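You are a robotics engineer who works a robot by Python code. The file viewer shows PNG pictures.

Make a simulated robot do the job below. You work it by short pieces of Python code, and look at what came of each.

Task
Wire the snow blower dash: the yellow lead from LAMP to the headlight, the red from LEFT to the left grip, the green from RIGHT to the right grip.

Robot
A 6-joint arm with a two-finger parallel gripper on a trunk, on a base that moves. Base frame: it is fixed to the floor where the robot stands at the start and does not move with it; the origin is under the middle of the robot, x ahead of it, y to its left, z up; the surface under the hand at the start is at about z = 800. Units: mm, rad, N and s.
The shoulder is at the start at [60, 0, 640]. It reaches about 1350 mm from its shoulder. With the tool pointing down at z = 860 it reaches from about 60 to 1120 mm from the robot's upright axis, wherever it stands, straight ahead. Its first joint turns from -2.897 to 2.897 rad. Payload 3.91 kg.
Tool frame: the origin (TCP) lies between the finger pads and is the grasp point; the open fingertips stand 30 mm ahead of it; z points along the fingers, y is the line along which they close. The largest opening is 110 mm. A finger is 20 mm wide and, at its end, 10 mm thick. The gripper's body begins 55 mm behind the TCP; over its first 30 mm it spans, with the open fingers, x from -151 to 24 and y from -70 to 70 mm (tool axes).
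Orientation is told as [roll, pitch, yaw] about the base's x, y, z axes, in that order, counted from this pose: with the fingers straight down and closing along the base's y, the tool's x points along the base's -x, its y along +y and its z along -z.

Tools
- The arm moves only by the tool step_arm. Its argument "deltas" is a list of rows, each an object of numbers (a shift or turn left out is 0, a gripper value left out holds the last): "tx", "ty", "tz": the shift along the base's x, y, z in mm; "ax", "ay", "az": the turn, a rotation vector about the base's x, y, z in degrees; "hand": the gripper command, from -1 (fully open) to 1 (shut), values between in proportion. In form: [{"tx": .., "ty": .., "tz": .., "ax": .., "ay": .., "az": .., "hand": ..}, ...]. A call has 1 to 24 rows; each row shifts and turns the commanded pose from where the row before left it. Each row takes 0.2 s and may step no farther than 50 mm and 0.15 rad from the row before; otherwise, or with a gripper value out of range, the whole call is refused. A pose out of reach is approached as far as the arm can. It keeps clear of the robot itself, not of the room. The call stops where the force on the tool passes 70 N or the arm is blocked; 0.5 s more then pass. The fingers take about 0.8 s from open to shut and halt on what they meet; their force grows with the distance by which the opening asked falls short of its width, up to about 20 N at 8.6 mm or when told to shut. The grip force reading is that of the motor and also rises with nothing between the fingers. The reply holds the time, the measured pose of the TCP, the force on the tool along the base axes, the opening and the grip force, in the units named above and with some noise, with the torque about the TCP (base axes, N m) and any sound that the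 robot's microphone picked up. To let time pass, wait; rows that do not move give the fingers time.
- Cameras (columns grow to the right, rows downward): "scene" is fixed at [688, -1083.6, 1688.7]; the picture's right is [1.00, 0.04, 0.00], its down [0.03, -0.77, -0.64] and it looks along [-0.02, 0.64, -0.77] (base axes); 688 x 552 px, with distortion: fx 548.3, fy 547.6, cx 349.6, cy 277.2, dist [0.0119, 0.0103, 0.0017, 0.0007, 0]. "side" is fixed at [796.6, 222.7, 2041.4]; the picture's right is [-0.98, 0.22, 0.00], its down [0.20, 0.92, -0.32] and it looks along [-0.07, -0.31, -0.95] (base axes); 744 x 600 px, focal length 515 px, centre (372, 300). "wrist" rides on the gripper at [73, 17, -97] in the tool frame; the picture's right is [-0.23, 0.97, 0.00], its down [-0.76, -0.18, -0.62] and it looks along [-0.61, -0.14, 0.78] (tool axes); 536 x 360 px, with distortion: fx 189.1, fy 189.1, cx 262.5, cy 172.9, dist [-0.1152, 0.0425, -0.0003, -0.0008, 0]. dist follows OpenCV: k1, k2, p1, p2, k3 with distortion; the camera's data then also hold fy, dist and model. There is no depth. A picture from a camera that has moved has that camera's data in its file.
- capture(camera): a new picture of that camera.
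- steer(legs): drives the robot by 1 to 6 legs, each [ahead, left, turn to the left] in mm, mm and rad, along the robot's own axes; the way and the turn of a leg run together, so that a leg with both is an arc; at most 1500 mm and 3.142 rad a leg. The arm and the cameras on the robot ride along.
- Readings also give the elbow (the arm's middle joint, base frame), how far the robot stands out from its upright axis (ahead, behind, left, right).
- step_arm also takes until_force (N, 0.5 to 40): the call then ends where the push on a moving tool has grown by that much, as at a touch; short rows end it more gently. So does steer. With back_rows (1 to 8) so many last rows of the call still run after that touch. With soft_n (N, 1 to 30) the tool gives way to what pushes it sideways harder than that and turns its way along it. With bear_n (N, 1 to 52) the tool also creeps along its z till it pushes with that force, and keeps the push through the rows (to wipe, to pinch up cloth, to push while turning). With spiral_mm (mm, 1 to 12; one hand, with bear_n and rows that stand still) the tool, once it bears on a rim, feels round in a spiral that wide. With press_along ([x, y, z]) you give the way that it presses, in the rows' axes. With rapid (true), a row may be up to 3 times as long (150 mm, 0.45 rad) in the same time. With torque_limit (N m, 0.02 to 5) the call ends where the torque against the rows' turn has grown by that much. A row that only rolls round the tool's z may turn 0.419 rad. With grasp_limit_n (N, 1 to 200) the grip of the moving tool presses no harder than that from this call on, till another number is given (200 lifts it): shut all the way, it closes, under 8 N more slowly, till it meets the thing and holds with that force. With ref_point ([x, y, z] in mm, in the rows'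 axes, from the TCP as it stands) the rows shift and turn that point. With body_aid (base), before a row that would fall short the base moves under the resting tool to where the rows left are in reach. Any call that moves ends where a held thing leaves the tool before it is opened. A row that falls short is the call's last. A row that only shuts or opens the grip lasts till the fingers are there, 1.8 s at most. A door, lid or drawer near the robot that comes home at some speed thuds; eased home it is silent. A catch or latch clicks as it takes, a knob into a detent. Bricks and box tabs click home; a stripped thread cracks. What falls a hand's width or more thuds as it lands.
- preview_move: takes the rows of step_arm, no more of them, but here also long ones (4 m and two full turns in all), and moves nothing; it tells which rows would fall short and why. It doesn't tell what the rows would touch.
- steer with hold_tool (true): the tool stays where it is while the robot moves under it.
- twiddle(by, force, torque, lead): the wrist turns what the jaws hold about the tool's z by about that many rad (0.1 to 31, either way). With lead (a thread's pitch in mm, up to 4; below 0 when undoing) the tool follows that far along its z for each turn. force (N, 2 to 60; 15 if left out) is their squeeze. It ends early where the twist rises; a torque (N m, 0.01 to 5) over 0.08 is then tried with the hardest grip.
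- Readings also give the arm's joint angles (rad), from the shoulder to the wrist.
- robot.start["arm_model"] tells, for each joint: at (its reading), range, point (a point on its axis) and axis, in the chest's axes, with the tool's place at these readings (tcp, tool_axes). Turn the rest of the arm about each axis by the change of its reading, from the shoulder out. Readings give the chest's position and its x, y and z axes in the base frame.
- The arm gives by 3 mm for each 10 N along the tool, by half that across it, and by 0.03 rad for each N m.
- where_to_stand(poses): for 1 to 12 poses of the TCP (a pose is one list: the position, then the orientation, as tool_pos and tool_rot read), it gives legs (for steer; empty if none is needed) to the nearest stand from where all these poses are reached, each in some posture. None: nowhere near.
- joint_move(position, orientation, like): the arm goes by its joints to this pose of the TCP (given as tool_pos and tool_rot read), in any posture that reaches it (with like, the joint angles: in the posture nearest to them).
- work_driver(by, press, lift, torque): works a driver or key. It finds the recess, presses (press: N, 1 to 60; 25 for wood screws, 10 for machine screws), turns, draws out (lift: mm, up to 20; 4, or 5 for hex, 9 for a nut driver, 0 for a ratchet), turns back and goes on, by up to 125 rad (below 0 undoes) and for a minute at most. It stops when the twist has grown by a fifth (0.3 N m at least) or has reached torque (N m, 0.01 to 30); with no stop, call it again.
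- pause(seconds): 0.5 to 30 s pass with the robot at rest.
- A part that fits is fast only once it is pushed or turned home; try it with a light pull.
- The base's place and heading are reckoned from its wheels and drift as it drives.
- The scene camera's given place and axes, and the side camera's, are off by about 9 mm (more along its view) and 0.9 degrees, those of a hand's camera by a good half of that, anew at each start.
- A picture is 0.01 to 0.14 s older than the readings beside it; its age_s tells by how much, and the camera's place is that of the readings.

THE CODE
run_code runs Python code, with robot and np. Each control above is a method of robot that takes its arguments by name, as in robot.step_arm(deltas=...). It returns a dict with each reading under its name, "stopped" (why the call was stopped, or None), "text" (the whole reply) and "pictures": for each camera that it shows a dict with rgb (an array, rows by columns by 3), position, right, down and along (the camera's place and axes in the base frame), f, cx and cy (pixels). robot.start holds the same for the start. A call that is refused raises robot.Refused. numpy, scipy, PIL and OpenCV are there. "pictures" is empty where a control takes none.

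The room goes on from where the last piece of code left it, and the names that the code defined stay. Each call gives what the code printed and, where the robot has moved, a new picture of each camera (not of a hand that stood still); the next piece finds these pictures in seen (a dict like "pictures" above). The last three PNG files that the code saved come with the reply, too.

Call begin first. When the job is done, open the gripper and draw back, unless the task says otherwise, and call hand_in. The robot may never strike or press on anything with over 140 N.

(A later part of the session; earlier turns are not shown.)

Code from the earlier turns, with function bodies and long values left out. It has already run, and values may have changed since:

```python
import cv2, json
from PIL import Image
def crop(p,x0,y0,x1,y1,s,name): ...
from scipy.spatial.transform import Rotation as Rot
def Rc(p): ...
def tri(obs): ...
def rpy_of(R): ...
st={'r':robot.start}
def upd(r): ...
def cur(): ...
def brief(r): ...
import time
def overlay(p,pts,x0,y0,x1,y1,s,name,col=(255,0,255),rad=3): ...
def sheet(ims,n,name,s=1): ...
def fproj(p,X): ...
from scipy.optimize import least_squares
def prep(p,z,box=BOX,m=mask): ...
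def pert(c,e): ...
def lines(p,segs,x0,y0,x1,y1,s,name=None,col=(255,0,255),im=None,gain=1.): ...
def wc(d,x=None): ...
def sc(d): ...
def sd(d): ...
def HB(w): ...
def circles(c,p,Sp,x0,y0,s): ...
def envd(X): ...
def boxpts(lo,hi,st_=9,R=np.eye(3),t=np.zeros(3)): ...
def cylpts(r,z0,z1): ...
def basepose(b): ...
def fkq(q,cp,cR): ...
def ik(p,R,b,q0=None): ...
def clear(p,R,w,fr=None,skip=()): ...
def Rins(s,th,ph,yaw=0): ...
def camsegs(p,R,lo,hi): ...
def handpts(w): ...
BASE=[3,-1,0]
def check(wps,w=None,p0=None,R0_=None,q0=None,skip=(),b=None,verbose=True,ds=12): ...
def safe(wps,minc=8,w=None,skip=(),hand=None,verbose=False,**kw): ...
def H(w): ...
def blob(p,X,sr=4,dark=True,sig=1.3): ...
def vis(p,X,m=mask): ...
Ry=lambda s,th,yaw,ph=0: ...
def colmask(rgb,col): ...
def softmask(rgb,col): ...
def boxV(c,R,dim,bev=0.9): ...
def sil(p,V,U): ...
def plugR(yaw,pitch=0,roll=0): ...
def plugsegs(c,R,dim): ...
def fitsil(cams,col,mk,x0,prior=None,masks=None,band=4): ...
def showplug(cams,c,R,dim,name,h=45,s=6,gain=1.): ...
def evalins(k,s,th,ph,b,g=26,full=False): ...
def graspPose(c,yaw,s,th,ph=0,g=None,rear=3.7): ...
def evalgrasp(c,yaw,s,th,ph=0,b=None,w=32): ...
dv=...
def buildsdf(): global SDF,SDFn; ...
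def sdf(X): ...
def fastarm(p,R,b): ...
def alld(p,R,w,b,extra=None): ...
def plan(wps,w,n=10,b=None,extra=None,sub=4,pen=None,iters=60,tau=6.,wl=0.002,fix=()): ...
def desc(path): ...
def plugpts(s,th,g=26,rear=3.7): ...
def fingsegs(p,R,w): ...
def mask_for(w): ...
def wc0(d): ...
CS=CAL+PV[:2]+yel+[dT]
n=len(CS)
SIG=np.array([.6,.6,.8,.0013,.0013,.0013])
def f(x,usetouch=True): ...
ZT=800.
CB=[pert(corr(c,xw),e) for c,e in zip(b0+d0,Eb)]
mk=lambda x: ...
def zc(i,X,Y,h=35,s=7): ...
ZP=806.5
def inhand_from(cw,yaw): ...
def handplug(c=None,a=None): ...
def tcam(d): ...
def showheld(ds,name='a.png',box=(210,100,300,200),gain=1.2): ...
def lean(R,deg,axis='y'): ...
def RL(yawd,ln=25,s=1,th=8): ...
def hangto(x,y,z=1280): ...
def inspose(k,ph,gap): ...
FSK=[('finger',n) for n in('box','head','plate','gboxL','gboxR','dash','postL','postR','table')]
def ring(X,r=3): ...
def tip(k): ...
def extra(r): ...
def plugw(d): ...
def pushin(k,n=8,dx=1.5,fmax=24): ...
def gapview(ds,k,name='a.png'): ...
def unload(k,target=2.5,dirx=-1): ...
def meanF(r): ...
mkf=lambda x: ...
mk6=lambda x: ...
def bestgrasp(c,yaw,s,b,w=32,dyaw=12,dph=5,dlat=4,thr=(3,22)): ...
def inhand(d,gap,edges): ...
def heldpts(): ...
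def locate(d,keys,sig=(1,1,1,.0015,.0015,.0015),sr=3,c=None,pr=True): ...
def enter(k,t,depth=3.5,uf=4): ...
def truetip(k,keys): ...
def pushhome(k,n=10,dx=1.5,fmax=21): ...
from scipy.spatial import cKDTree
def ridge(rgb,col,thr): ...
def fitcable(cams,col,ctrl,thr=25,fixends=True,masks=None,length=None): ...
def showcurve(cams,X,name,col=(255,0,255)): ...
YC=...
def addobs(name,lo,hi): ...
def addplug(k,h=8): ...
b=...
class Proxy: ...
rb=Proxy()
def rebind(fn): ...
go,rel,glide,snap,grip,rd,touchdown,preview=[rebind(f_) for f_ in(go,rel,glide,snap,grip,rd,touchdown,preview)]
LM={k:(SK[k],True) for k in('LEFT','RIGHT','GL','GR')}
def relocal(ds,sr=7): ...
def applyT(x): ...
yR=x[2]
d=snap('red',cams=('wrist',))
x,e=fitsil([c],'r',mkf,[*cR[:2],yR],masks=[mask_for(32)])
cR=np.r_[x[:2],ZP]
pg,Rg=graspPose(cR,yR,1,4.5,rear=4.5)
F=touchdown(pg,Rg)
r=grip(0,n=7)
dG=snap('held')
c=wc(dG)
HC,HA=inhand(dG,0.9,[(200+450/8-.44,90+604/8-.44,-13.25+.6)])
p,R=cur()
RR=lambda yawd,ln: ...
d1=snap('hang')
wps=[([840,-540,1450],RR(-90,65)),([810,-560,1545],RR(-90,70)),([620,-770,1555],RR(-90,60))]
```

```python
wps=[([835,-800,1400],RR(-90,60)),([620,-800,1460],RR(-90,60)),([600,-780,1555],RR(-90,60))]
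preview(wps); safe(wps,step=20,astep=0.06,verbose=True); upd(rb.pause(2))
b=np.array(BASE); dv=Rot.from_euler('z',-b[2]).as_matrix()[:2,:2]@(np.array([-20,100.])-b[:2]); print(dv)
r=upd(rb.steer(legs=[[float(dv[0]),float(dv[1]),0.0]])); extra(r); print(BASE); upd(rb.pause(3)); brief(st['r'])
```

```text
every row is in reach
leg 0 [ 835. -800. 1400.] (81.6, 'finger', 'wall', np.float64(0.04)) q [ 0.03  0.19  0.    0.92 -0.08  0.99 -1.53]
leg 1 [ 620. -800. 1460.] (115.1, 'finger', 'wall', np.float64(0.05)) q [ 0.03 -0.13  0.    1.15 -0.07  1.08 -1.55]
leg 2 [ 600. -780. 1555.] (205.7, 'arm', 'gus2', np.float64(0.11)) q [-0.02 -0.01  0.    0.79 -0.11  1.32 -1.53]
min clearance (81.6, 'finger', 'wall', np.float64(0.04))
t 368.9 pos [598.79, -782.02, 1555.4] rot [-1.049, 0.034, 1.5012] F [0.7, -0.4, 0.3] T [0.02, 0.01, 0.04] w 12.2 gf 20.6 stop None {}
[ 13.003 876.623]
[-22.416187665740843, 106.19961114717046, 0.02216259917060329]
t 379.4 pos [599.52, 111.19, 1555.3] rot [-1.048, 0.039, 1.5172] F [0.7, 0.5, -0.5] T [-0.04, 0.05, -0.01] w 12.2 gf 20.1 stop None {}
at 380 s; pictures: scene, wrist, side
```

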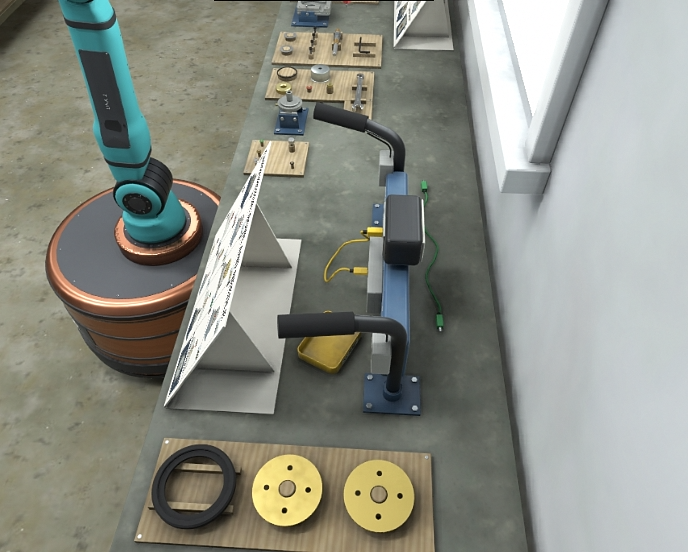

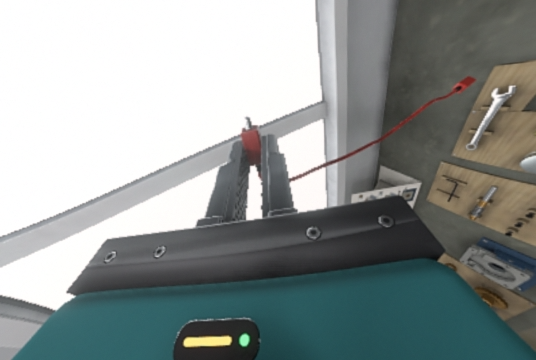

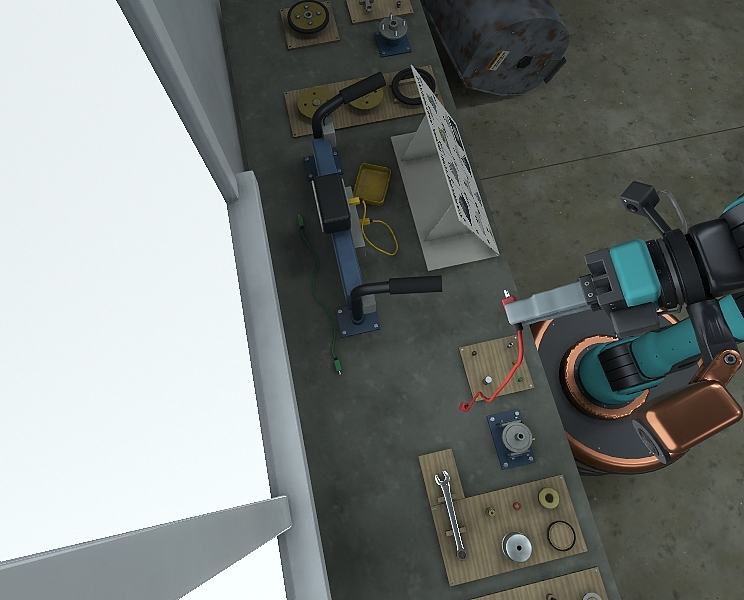

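```python
wps=[([600,60,1420],RR(-90,45)),([590,30,1300],RR(-90,25))]
safe(wps,step=18,astep=0.05); Ls=[snap('loc')]
safe([([580,30,1300],RR(-135,22)),([570,30,1300],RR(-180,15))],astep=0.06); Ls.append(snap('loc'))
safe([([560,40,1290],RR(-225,20))],astep=0.06); Ls.append(snap('loc'))
safe([([560,60,1280],RR(-270,20))],astep=0.06); upd(rb.pause(3)); d1=snap('hang')
x,cs=relocal(Ls,sr=5)
o=[]
for c in cs:
    overlay(c,[v[0] for v in LM.values()],0,0,400,230,3,'t.png',rad=1); o.append(np.array(Image.open('t.png')))
sheet(o,1,'t.png'); crop(d1['scene'],240,0,480,240,4,'b.png'); crop(d1['side'],300,220,540,460,4,'a.png')
```

```text
min clearance (211.3, 'arm', 'table', np.float64(0.08))
t 385.0 pos [590.42, 29.93, 1300.0] rot [-0.436, 0.083, 1.5382] F [-0.9, 0.0, -1.1] T [-0.02, -0.05, 0.0] w 12.2 gf 20.4 stop None {}
min clearance (213.6, 'arm', 'table', np.float64(1.0))
t 393.6 pos [570.83, 30.83, 1298.3] rot [0.001, -0.179, -0.0008] F [0.4, 0.3, -0.2] T [-0.03, 0.01, -0.01] w 12.3 gf 20.1 stop None {}
min clearance (214.1, 'arm', 'table', np.float64(0.07))
t 398.0 pos [560.28, 41.08, 1288.9] rot [0.248, -0.17, -0.8048] F [0.1, -0.4, -1.0] T [-0.01, 0.0, 0.01] w 12.3 gf 19.4 stop None {}
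min clearance (221.8, 'arm', 'table', np.float64(0.08))
t 403.1 pos [559.37, 59.98, 1280.7] rot [0.348, 0.07, -1.5418] F [1.0, -0.8, -1.0] T [0.04, 0.02, -0.02] w 12.3 gf 20.6 stop None {}
shift [-1.26  -4.107 -2.456] [(0, 'Lf+'), (1, 'Lf+'), (1, 'Lf-'), (1, 'Rf+'), (1, 'Rf-'), (2, 'Lf+')] [0.7 3.2 0.1 0.2 0.3 0.2 0.4 0.1 0.  0.3 0.3 0.2]
at 407 s; pictures: scene, wrist, side, b.png, a.png
```

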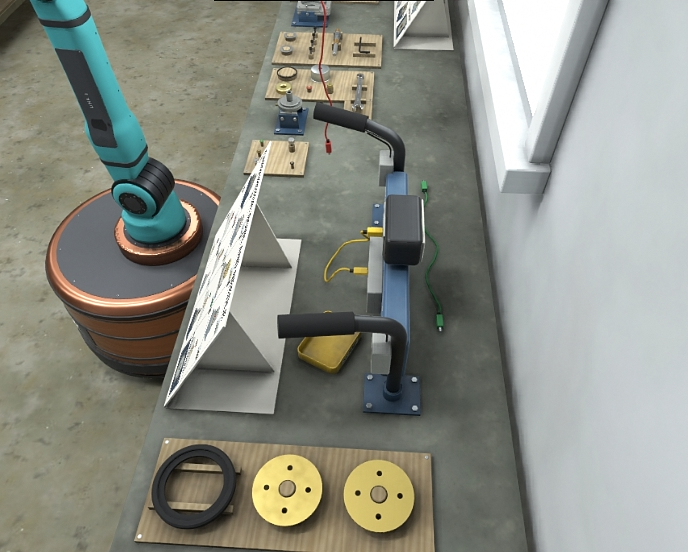

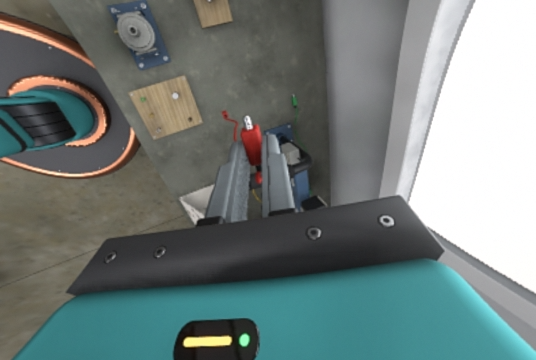

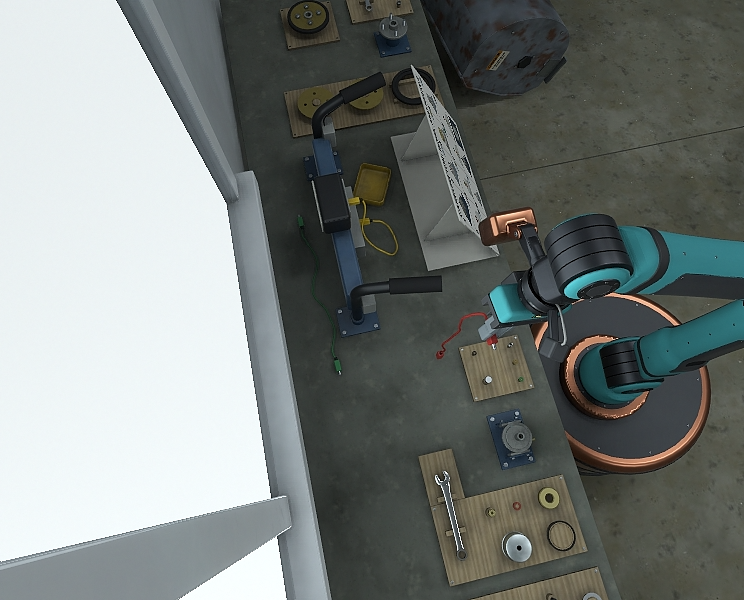

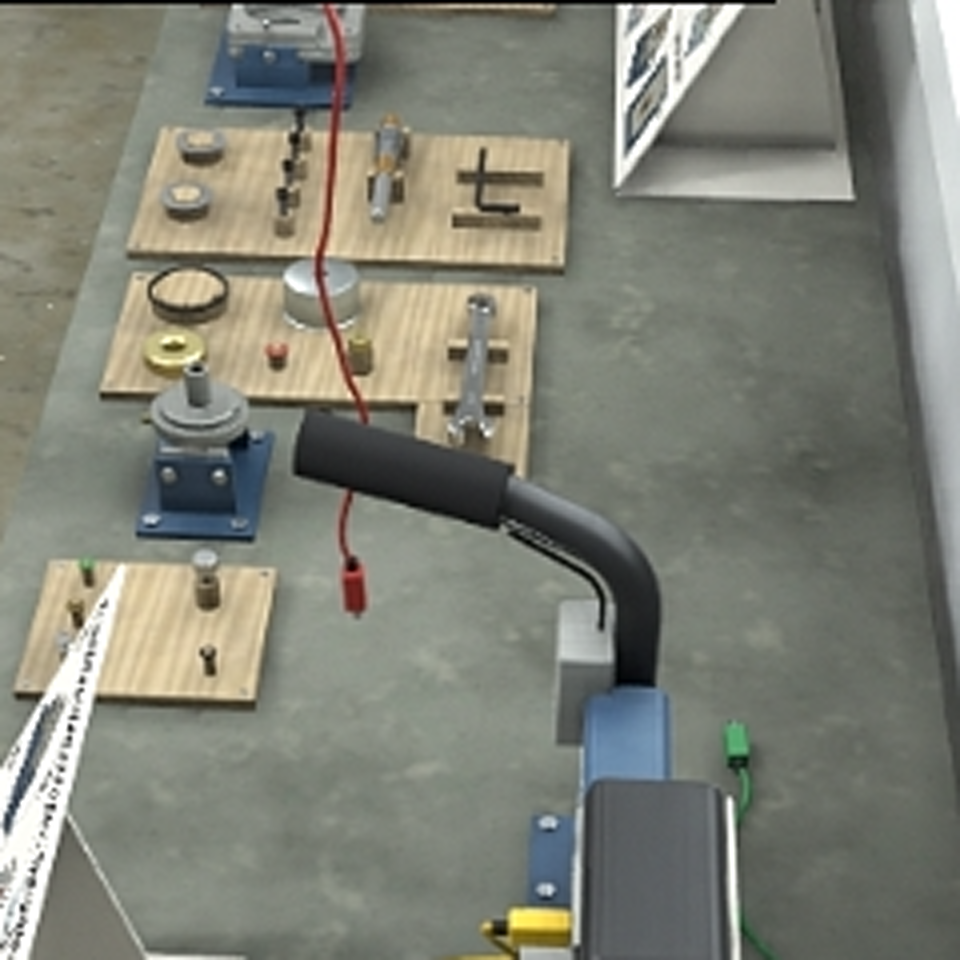

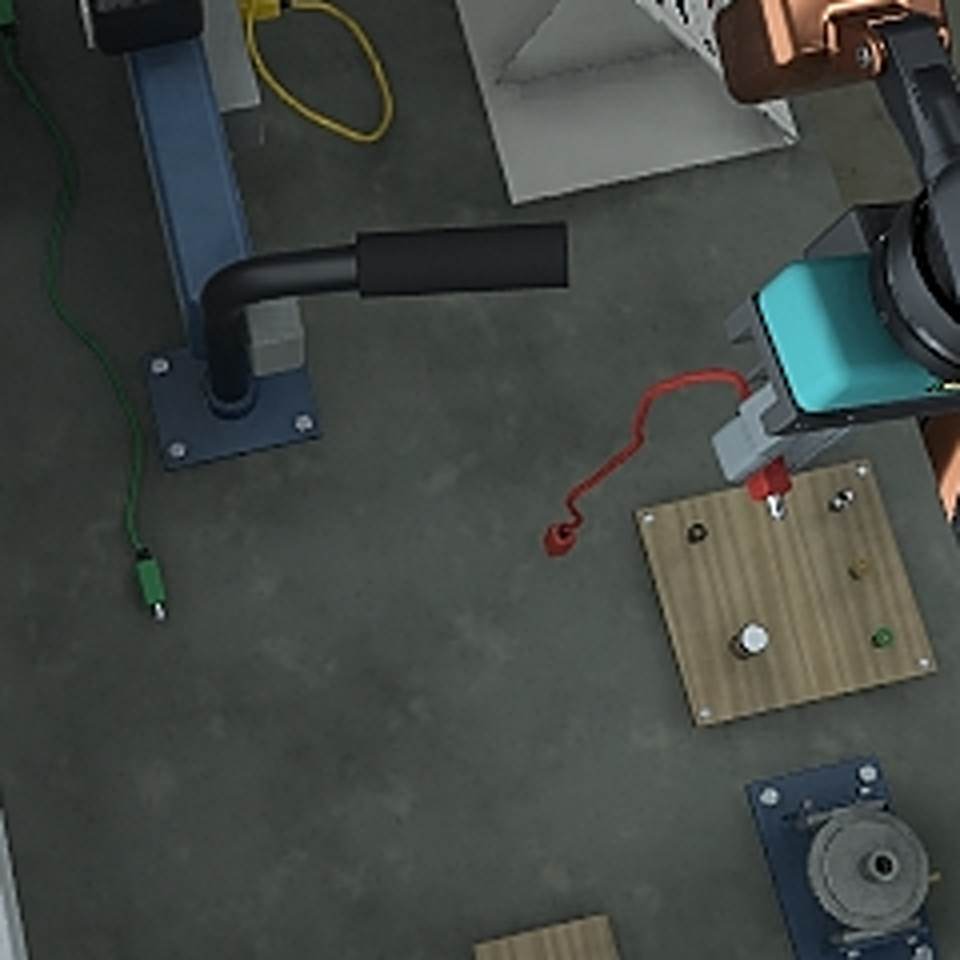

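```python
applyT(x)
YT=cKDTree(YC)
def cabd(p,R,w=13,T=None):
    X=np.vstack([handpts(w)[0],heldpts()])@R.T+p; return (YT if T is None else T).query(X)[0].min()-2.3
def shifted(k,ph,gap,dy,dz=0):
    p,R=inspose(k,ph,gap); return p+[0,dy,dz],R
for dy in(60,50,40,30,20,10,0):
    o=[]
    for ph in(0,-4,-8,-12,-16,-20,-23):
        p,R=shifted('LEFT',ph,4,dy); q,ok,fr=ik(p,R,BASE); c=clear(p,R,13,fr,FSK)[0]; o.append(f'{ph}:{c[0]:.0f}{c[1][:3]}/{c[2][:5]} y{cabd(p,R):.0f}')
    print(dy,' | '.join(o),q[6].round(2))
```

```text
BASE [-22.498049874494537, 103.7650759611367, 0.019706444030903648]
60 0:21cam/head y11 | -4:25cop/poste y11 | -8:24cop/poste y11 | -12:10arm/gripL y12 | -16:-6arm/gripL y12 | -20:-21arm/gripL y13 | -23:-32arm/gripL y13 2.88
50 0:11cam/head y2 | -4:19cop/gus1 y3 | -8:23cop/gus1 y3 | -12:18arm/gripL y3 | -16:2arm/gripL y4 | -20:-14arm/gripL y4 | -23:-26arm/gripL y5 2.86
40 0:1cam/head y-0 | -4:11cam/head y-1 | -8:17cop/gus1 y-0 | -12:20cop/gus1 y-1 | -16:10arm/gripL y-1 | -20:-6arm/gripL y-1 | -23:-18arm/gripL y-1 2.85
30 0:-8cam/head y-0 | -4:1cam/head y-1 | -8:11cam/head y-1 | -12:16cop/gus1 y-1 | -16:18cop/gus1 y-1 | -20:3arm/gripL y-1 | -23:-10arm/gripL y-1 2.83
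20 0:-17cam/head y-1 | -4:-9cam/head y-1 | -8:1cam/head y-1 | -12:11cam/head y-1 | -16:17cop/gus1 y-1 | -20:11arm/gripL y-1 | -23:-1arm/gripL y-1 2.82
10 0:-19cam/head y-0 | -4:-18cam/head y-1 | -8:-9cam/head y-1 | -12:1cam/head y-0 | -16:10cam/head y-0 | -20:16cop/gus1 y-1 | -23:8arm/gripL y-1 2.81
0 0:-19cam/head y2 | -4:-18cam/head y2 | -8:-16cam/head y1 | -12:-9cam/head y1 | -16:-0cam/head y1 | -20:8cam/head y1 | -23:15cam/head y1 2.79
at 407 s; pictures: scene, wrist, side
```

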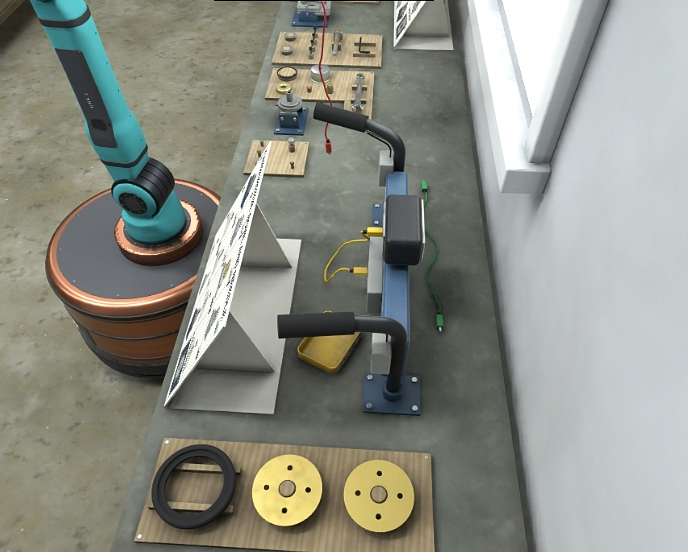

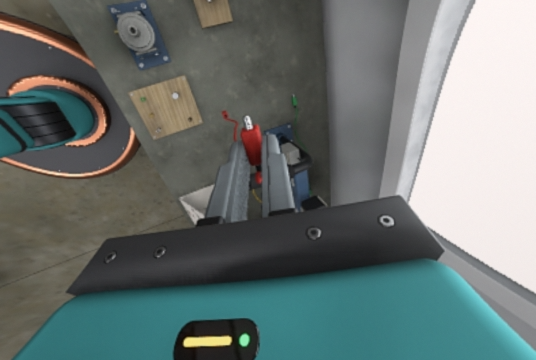

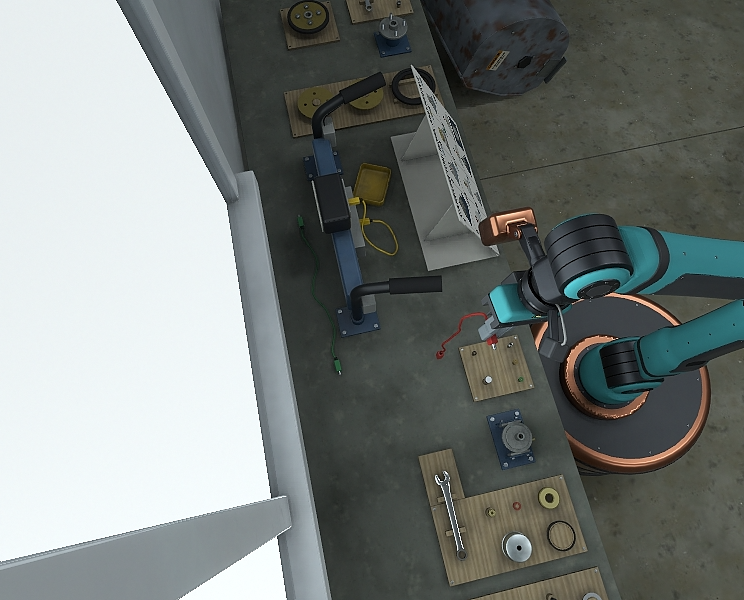

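```python
S0=shifted('LEFT',-6,4,62)
HP=heldpts()
def pen(p,R):
    X=np.vstack([handpts(13)[0][::3],HP[::3]])@R.T+p; return 0.5*np.exp((12-YT.query(X)[0].min())/6)
t0=time.time()
pathR=plan([([600,-235,1105],Rins(1,4,0,1.3)),([630,-240,1030],Rins(1,2,0,0.7)),([660,-245,950],Rins(1,0,-3,0.2)),S0],13,n=7,extra=HP,pen=pen,iters=35); print(time.time()-t0); desc(pathR)
q0=ik(*pathR[0],BASE)[0]; check(pathR[1:]+[shifted('LEFT',-11,4,40),shifted('LEFT',-17,4,20),inspose('LEFT',-23,4),inspose('LEFT',-23,-10)],13,*pathR[0],q0,skip=FSK)
h2,e=tri([(sd(d1),439.5,354.7),(sc(d1),328.3,146.3)]); print(h2,e,h2-cur()[0])
```

```text
32.19054055213928
[ 600. -235. 1105.] [   0.    4. -106.]
[ 620. -238. 1077.] [  -2.   -0. -115.]
[ 638. -241. 1050.] [  -2.   -4. -124.]
[ 655. -244. 1023.] [  -2.   -8. -132.]
[ 669. -246.  992.] [   0.  -10. -140.]
[ 672. -247.  956.] [   4.   -9. -151.]
[ 672. -244.  920.] [   6.   -5. -164.]
[ 659. -253.  895.] [   6.    5. -180.]
leg 0 [ 620. -238. 1077.] (67.4, 'copper', 'poster', np.float64(1.0)) q [ 0.55  0.16  0.    1.38 -0.01  1.63  1.48]
leg 1 [ 638. -241. 1050.] (54.1, 'copper', 'poster', np.float64(1.0)) q [ 0.52  0.19  0.    1.39 -0.07  1.61  1.66]
leg 2 [ 655. -244. 1023.] (43.6, 'copper', 'poster', np.float64(1.0)) q [ 0.49  0.23  0.    1.4  -0.13  1.59  1.83]
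leg 3 [ 669. -246.  992.] (32.8, 'copper', 'poster', np.float64(1.0)) q [ 0.48  0.25  0.    1.43 -0.16  1.53  1.99]
leg 4 [ 672. -247.  956.] (24.6, 'body', 'gripL', np.float64(1.0)) q [ 0.48  0.24  0.    1.5  -0.17  1.44  2.2 ]
leg 5 [ 672. -244.  920.] (22.0, 'copper', 'poster', np.float64(0.75)) q [ 0.48  0.24  0.    1.57 -0.14  1.34  2.44]
leg 6 [ 659. -253.  895.] (23.7, 'body', 'head', np.float64(0.17)) q [ 0.53  0.19  0.    1.68 -0.06  1.15  2.66]
leg 7 [ 659. -273.  894.] (19.0, 'copper', 'gus1', np.float64(1.0)) q [ 0.53  0.2   0.    1.68 -0.14  1.11  2.68]
leg 8 [ 659. -291.  894.] (16.8, 'copper', 'gus1', np.float64(1.0)) q [ 0.52  0.2   0.    1.69 -0.25  1.05  2.73]
leg 9 [ 659. -308.  893.] (14.9, 'cam', 'head', np.float64(1.0)) q [ 0.52  0.2   0.    1.7  -0.37  1.    2.79]
leg 10 [ 673. -308.  893.] (14.9, 'cam', 'head', np.float64(0.5)) q [ 0.51  0.22  0.    1.68 -0.37  1.01  2.8 ]
[586.439   4.177 883.621] [0.8, 0.8] [  27.369  -52.143 -397.179]
at 407 s; pictures: none, as the robot has not moved
```

```python
lay=[([570,95,1280],RR(90,20)),([570,92,1226],RR(90,20)),([566,45,1200],RR(90,17)),([552,-20,1160],RR(90,10)),([532,-80,1100],RR(90,3)),([530,-135,1065],RR(88,0)),([548,-180,1055],RR(85,0)),([600,-225,1050],RR(68,0)),pathR[3]]
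check(lay)
safe(lay[:4],step=8,astep=0.03); d1=snap('lay')
crop(d1['side'],320,230,540,430,4,'a.png')
```

```text
leg 0 [ 570.   95. 1280.] (222.9, 'arm', 'table', np.float64(1.0)) q [ 0.08 -0.12  0.    1.33  0.1   1.59  1.52]
leg 1 [ 570.   92. 1226.] (193.4, 'copper', 'gripL', np.float64(1.0)) q [ 0.08 -0.16  0.    1.47  0.1   1.49  1.5 ]
leg 2 [ 566.   45. 1200.] (167.0, 'copper', 'gripL', np.float64(1.0)) q [ 0.18 -0.15  0.    1.51  0.12  1.51  1.41]
leg 3 [ 552.  -20. 1160.] (95.5, 'finger', 'gripL', np.float64(1.0)) q [ 0.3  -0.13  0.    1.55  0.12  1.58  1.29]
leg 4 [ 532.  -80. 1100.] (20.7, 'finger', 'gripL', np.float64(1.0)) q [ 0.41 -0.11  0.    1.64  0.09  1.6   1.18]
leg 5 [ 530. -135. 1065.] (11.6, 'finger', 'gripL', np.float64(0.33)) q [ 0.5  -0.06  0.    1.65  0.07  1.58  1.13]
leg 6 [ 548. -180. 1055.] (17.3, 'finger', 'gripL', np.float64(0.2)) q [0.55 0.   0.   1.61 0.07 1.57 1.13]
leg 7 [ 600. -225. 1050.] (23.3, 'copper', 'poster', np.float64(1.0)) q [0.57 0.11 0.   1.49 0.08 1.55 1.4 ]
leg 8 [ 655. -244. 1023.] (25.4, 'copper', 'poster', np.float64(0.14)) q [ 0.49  0.23  0.    1.4  -0.13  1.59  1.83]
min clearance (95.5, 'finger', 'gripL', np.float64(1.0))
t 415.3 pos [548.81, -20.31, 1159.7] rot [0.18, 0.08, -1.5563] F [-0.3, 0.2, 1.3] T [0.04, -0.05, 0.02] w 12.2 gf 20.3 stop None {}
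at 416 s; pictures: scene, wrist, side, a.png
```

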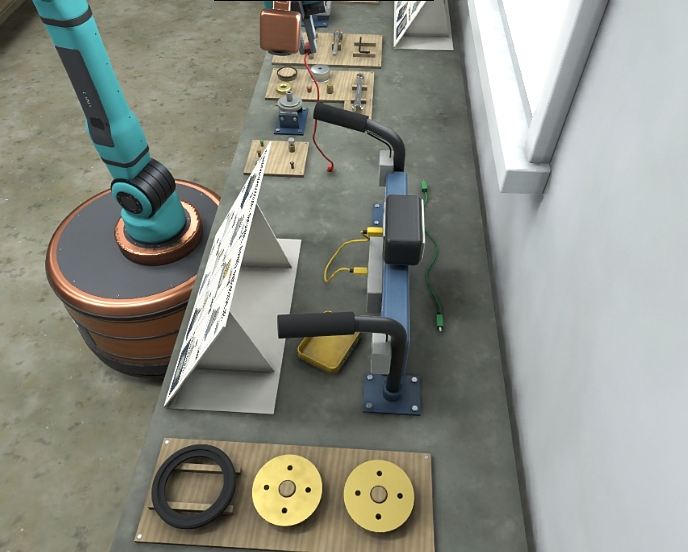

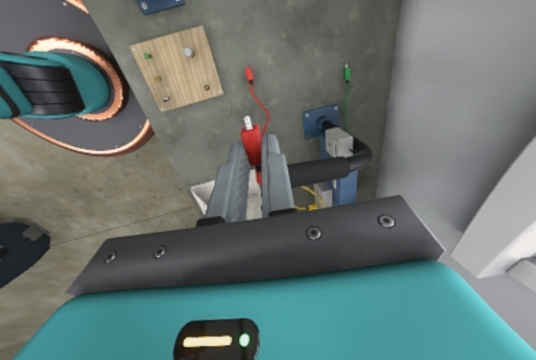

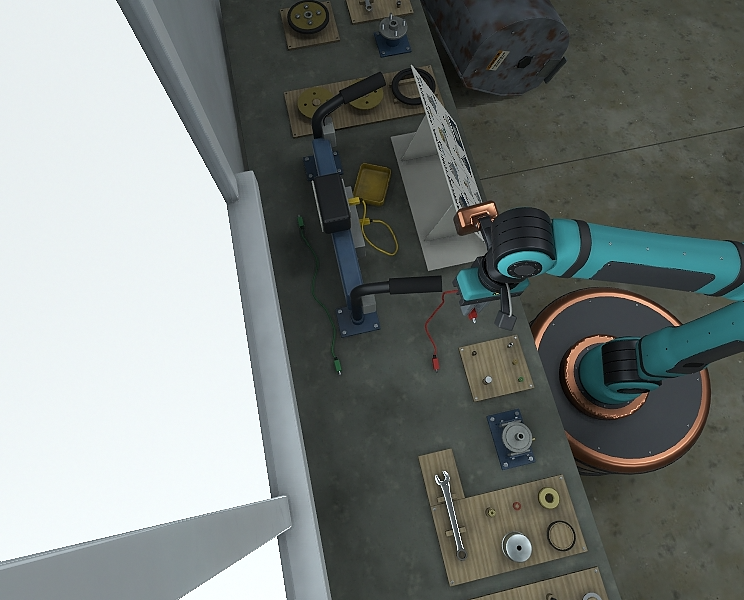

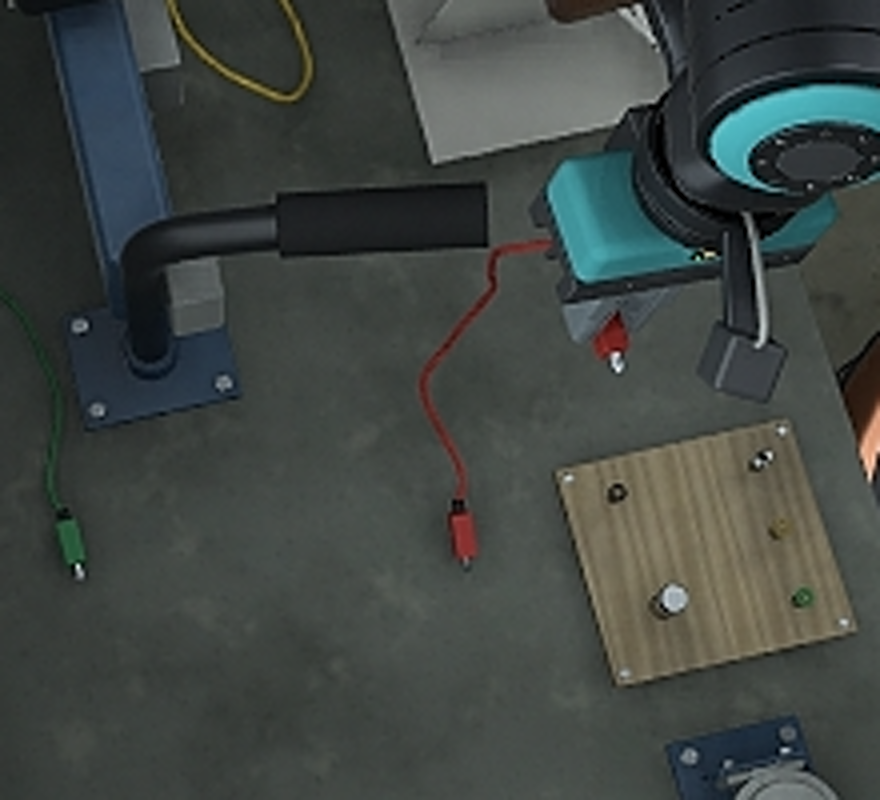

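```python
lay2=[([512,-28,1150],RR(90,5)),([510,-90,1108],RR(90,0)),([515,-135,1072],RR(88,0)),([545,-182,1060],RR(85,0)),([600,-225,1055],RR(70,0))]
safe(lay2[:3],step=8,astep=0.03,verbose=True); dl1=snap('lay')
safe(lay2[3:],step=8,astep=0.03); dl2=snap('lay')
sheet([dl1['wrist']['rgb'],dl2['wrist']['rgb']],2,'a.png',1.5)
```

```text
leg 0 [ 512.  -28. 1150.] (91.5, 'finger', 'gripL', np.float64(0.75)) q [ 0.33 -0.16  0.    1.6   0.1   1.65  1.26]
leg 1 [ 510.  -90. 1108.] (39.7, 'finger', 'gripL', np.float64(1.0)) q [ 0.44 -0.11  0.    1.63  0.07  1.66  1.16]
leg 2 [ 515. -135. 1072.] (28.8, 'finger', 'gripL', np.float64(1.0)) q [ 0.51 -0.08  0.    1.66  0.07  1.6   1.12]
min clearance (28.8, 'finger', 'gripL', np.float64(1.0))
t 422.1 pos [516.95, -137.88, 1073.2] rot [0.002, 0.083, -1.6063] F [0.5, -0.2, 0.2] T [0.04, 0.0, -0.01] w 12.2 gf 20.1 stop None {}
min clearance (28.3, 'finger', 'gripL', np.float64(0.2))
t 427.0 pos [601.02, -225.69, 1052.6] rot [0.002, 0.078, -1.9193] F [-0.7, 0.1, -0.4] T [0.0, 0.01, -0.04] w 12.2 gf 19.7 stop None {}
at 428 s; pictures: scene, wrist, side, a.png
```

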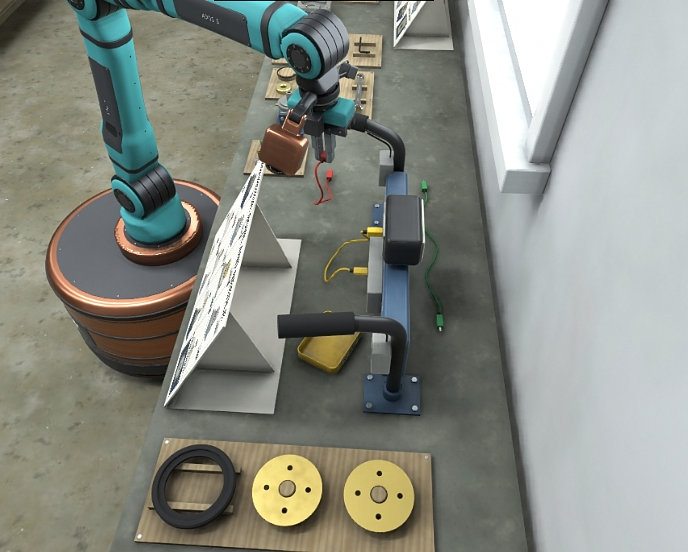

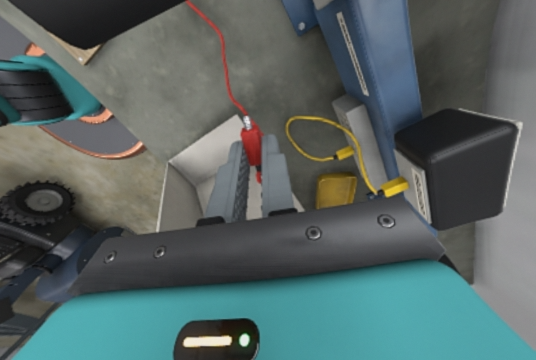

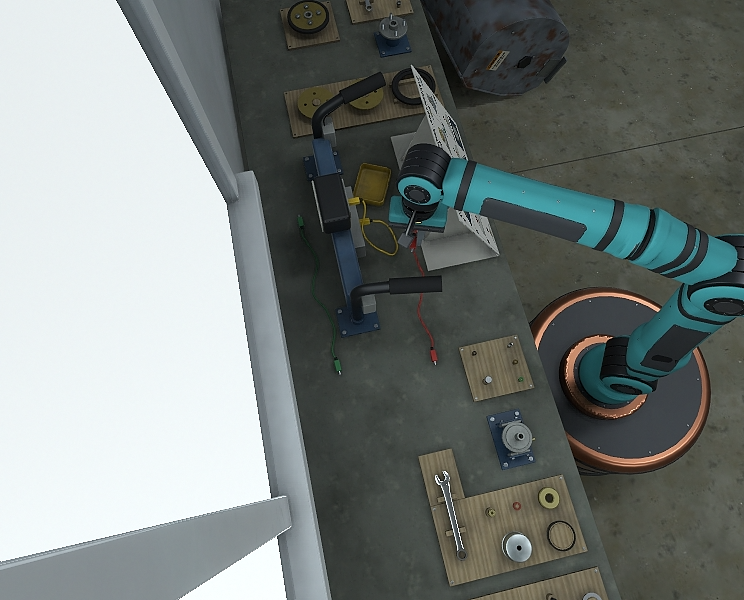

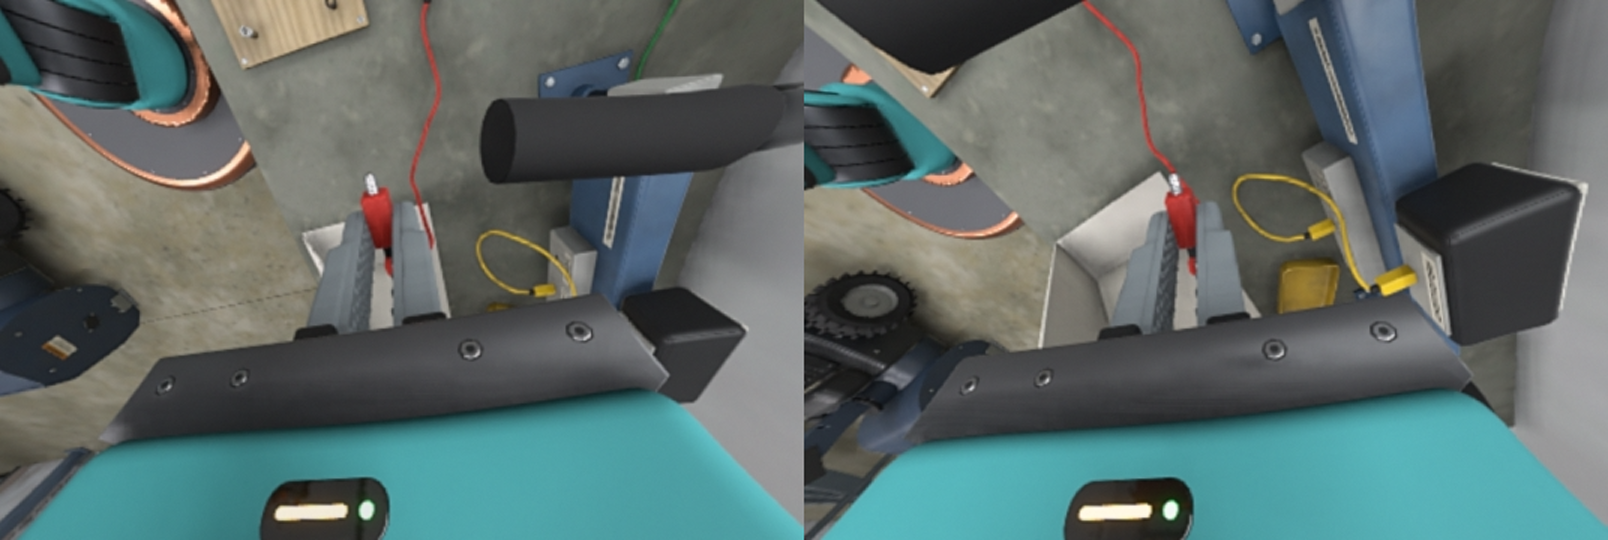

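```python
BOX2=(520,960,-560,260)
def occl(c,box=BOX2):
    xs=np.arange(box[1],box[0],-4.);ys=np.arange(box[3],box[2],-4.);X,Y=np.meshgrid(xs,ys,indexing='ij');Pt=np.stack([X,Y,np.full_like(X,ZT+1)],-1).reshape(-1,3); ok=np.ones(len(Pt),bool)
    for t in np.linspace(0,0.93,50): ok&=sdf(Pt+(c['position']-Pt)*t)>5
    return cv2.resize(ok.reshape(X.shape).astype(np.uint8),(box[3]-box[2],box[1]-box[0]),interpolation=cv2.INTER_NEAREST)>0
def prep2(c,w):
    m=mask_for(w).copy()
    if w<20: cv2.rectangle(m,(232,108),(272,200),0,-1)
    a,v=prep(c,ZT,BOX2,m); v&=occl(c)
    xs=np.arange(BOX2[1],BOX2[0],-1.);ys=np.arange(BOX2[3],BOX2[2],-1.);X,Y=np.meshgrid(xs,ys,indexing='ij'); dz=c['position'][2]-ZT
    r2=(X-c['position'][0])**2+(Y-c['position'][1])**2+dz*dz; v&=r2/dz<620
    return a*v,v
REF=[prep2(c,w) for c,w in [(CB[i],CS[i]['r']['gripper_width']) for i in(0,2,6,8,9,10,14)]+[(CB[n+i],110) for i in(0,1,2,3,5,7)]]
num=sum(a for a,v in REF); den=sum(v.astype(np.float32) for a,v in REF); MAP=(num/np.maximum(den,1)).astype(np.float32); MAPV=den>0
Image.fromarray(np.clip(128+MAP*2500,0,255).astype(np.uint8)).save('a.png')
def texobs(c,w,h=14,sr=6,thr=0.7):
    a,v=prep2(c,w); out=[]
    for i in range(h+sr,a.shape[0]-h-sr,12):
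        for j in range(h+sr,a.shape[1]-h-sr,12):
            if not v[i-h:i+h+1,j-h:j+h+1].all() or not MAPV[i-h-2:i+h+3,j-h-2:j+h+3].all(): continue
            C=cv2.matchTemplate(MAP[i-h-sr:i+h+sr+1,j-h-sr:j+h+sr+1],a[i-h:i+h+1,j-h:j+h+1].astype(np.float32),cv2.TM_CCOEFF_NORMED); k=np.unravel_index(C.argmax(),C.shape)
            if C[k]<thr or min(k)==0 or max(k)==2*sr: continue
            da=k[0]-sr+0.5*(C[k[0]-1,k[1]]-C[k[0]+1,k[1]])/(C[k[0]-1,k[1]]-2*C[k]+C[k[0]+1,k[1]]); db=k[1]-sr+0.5*(C[k[0],k[1]-1]-C[k[0],k[1]+1])/(C[k[0],k[1]-1]-2*C[k]+C[k[0],k[1]+1])
            X1=np.array([BOX2[1]-i,BOX2[3]-j,ZT]); out.append((*(X1-[da,db,0]),*fproj(c,X1)))
    return np.array(out).reshape(-1,5)
def mvc(c,x):
    ctr=np.array([700,-373,0.]); A=Rot.from_euler('z',x[2]).as_matrix(); q=dict(c); q['position']=A@(c['position']-ctr)+ctr+[x[0],x[1],0]; q['right'],q['down'],q['along']=Rc(c)@A.T; return q
def relocal2(ds,C=None,free=True):
    C=[wc(d) for d in ds] if C is None else C; O=[texobs(c,d['r']['gripper_width']) for c,d in zip(C,ds)]
    def f(z):
        E=z[3:].reshape(-1,6); return np.r_[np.concatenate([((fproj(pert(mvc(c,z),e),o[:,:3])-o[:,3:])/0.7).ravel() for c,e,o in zip(C,E,O)]),(E/SIG).ravel(),z[:3]/([5,5,.01] if free else [.4,.4,.001])]
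    s=least_squares(f,np.zeros(3+6*len(C)),loss='soft_l1',x_scale=np.r_[1,1,.002,[1,1,1,.002,.002,.002]*len(C)])
    print('n',[len(o) for o in O],'shift',s.x[:3]*[1,1,1e3],'med px',np.median(abs(s.fun[:-6*len(C)-3]))*.7); print(s.x[3:].reshape(-1,6)*[1,1,1,1e3,1e3,1e3])
    return s.x[:3],[pert(mvc(c,s.x),e) for c,e in zip(C,s.x[3:].reshape(-1,6))]
safe(pathR[3:5],step=8,astep=0.04); dl3=snap('lay')
x,cs=relocal2([d1,dl1,dl2,dl3])
```

```text
min clearance (29.4, 'copper', 'poster', np.float64(0.12))
t 432.5 pos [667.57, -245.98, 992.7] rot [0.006, -0.168, -2.4403] F [-0.9, 0.2, -0.1] T [0.01, 0.04, -0.01] w 12.2 gf 20.2 stop None {}
n [200, 67, 102, 65] shift [ 0.524 -0.149 -1.176] med px 0.12688128491890183
[[-0.081  0.203  0.186 -0.026  0.469  1.718]
 [ 0.076  0.78   0.723  0.173  0.138  0.605]
 [-0.255 -0.2    0.622 -0.479  0.341 -0.319]
 [ 0.27  -0.801  1.381 -0.804 -0.329 -1.074]]
at 433 s; pictures: scene, wrist, side, a.png
```

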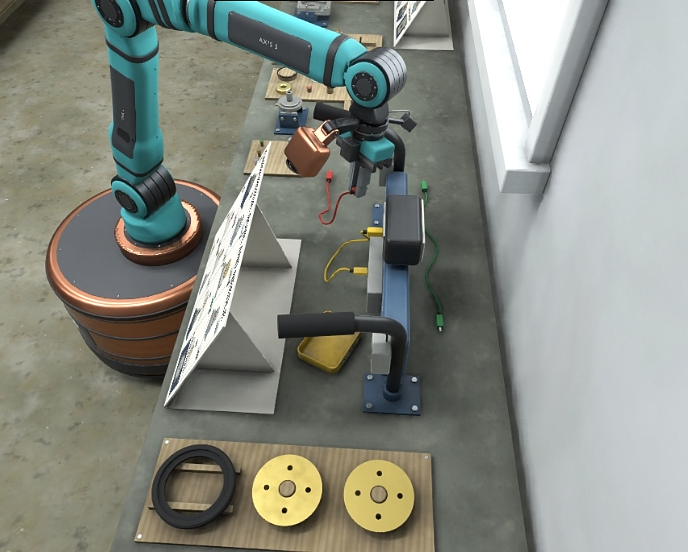

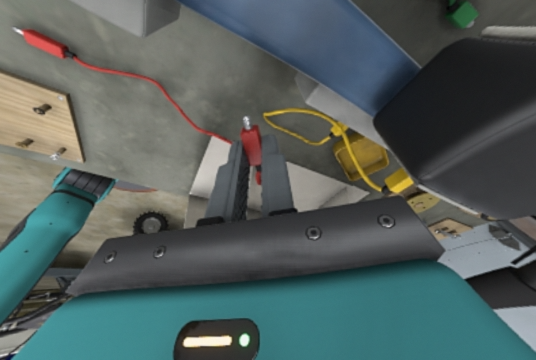

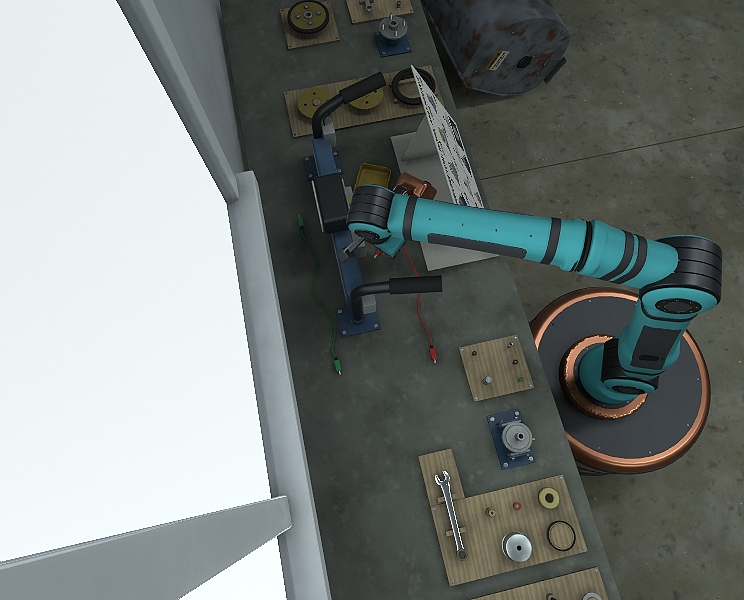

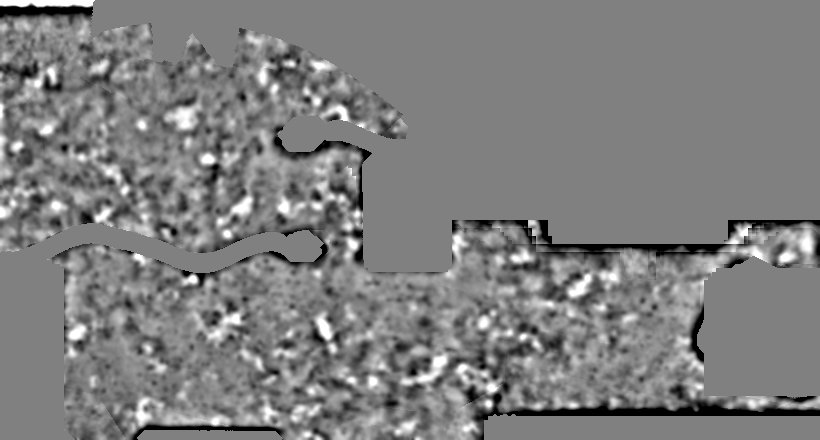

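```python
applyT(x)
p,R=cur()
print(p,rpy_of(R))
for i,w in enumerate(pathR): print(i,np.round(w[0],1),np.round(rpy_of(w[1]),3))
import inspect
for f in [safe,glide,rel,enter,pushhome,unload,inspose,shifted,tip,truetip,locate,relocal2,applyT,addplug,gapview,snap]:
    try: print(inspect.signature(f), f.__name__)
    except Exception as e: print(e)
d=snap('r0')
```

```text
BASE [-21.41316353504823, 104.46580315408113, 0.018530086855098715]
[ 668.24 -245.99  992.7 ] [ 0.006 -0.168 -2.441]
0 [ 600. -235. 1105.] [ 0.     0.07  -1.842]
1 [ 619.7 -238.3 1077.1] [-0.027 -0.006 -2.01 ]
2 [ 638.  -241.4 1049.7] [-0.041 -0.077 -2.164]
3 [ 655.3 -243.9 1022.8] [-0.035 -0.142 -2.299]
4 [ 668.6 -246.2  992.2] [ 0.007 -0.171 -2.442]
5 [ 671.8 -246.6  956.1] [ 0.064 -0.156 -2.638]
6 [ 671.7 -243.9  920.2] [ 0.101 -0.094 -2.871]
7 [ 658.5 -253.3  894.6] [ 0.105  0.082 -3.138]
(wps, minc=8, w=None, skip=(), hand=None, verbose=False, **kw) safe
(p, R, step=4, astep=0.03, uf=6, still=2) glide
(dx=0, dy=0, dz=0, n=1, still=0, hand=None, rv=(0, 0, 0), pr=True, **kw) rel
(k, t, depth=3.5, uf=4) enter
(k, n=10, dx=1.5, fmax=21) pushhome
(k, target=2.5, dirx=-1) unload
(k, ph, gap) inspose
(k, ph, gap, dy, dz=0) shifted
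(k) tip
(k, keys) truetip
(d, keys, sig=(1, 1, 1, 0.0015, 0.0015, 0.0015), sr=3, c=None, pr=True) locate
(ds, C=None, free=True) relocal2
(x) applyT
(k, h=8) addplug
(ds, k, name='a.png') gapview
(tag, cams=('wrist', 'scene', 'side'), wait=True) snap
at 434 s; pictures: scene, wrist, side
```

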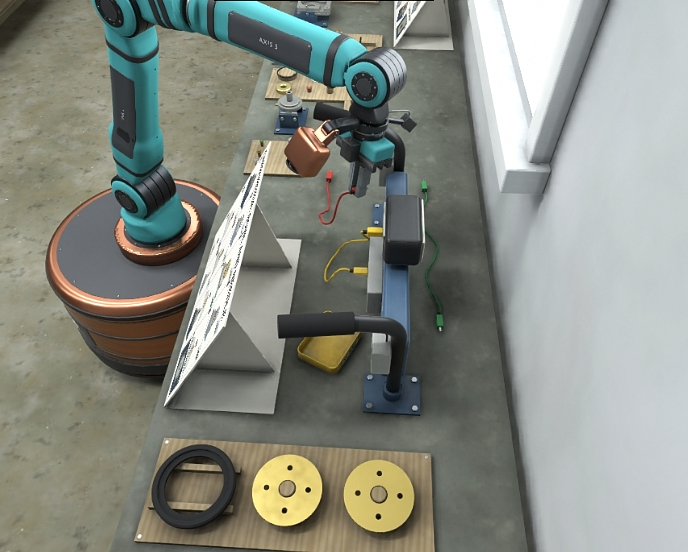

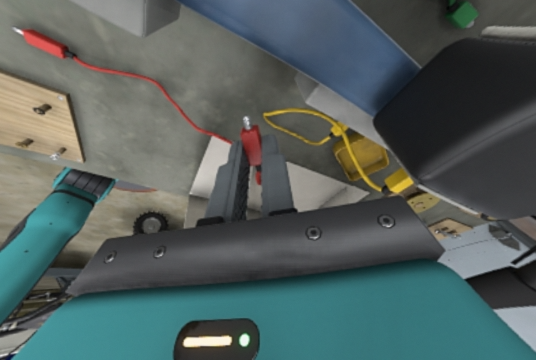

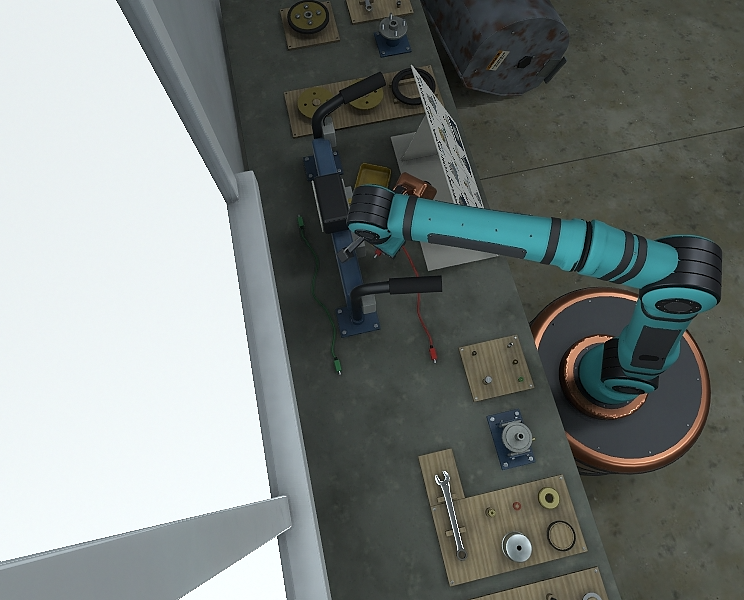

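```python
r=safe(pathR[5:7],step=8,astep=0.04,verbose=True)
p,R=cur(); print(p,rpy_of(R))
d=snap('r1')
```

```text
leg 0 [ 672. -247.  956.] (24.6, 'body', 'gripL', np.float64(1.0)) q [ 0.48  0.24  0.    1.5  -0.17  1.44  2.2 ]
leg 1 [ 672. -244.  920.] (22.0, 'copper', 'poster', np.float64(0.75)) q [ 0.48  0.24  0.    1.57 -0.14  1.34  2.44]
min clearance (22.0, 'copper', 'poster', np.float64(0.75))
t 437.2 pos [673.66, -243.83, 919.2] rot [0.109, -0.095, -2.8715] F [0.8, 0.7, 0.4] T [-0.01, 0.06, -0.01] w 12.3 gf 20.6 stop None {}
[ 673.66 -243.83  919.2 ] [ 0.109 -0.095 -2.872]
at 438 s; pictures: scene, wrist, side
```

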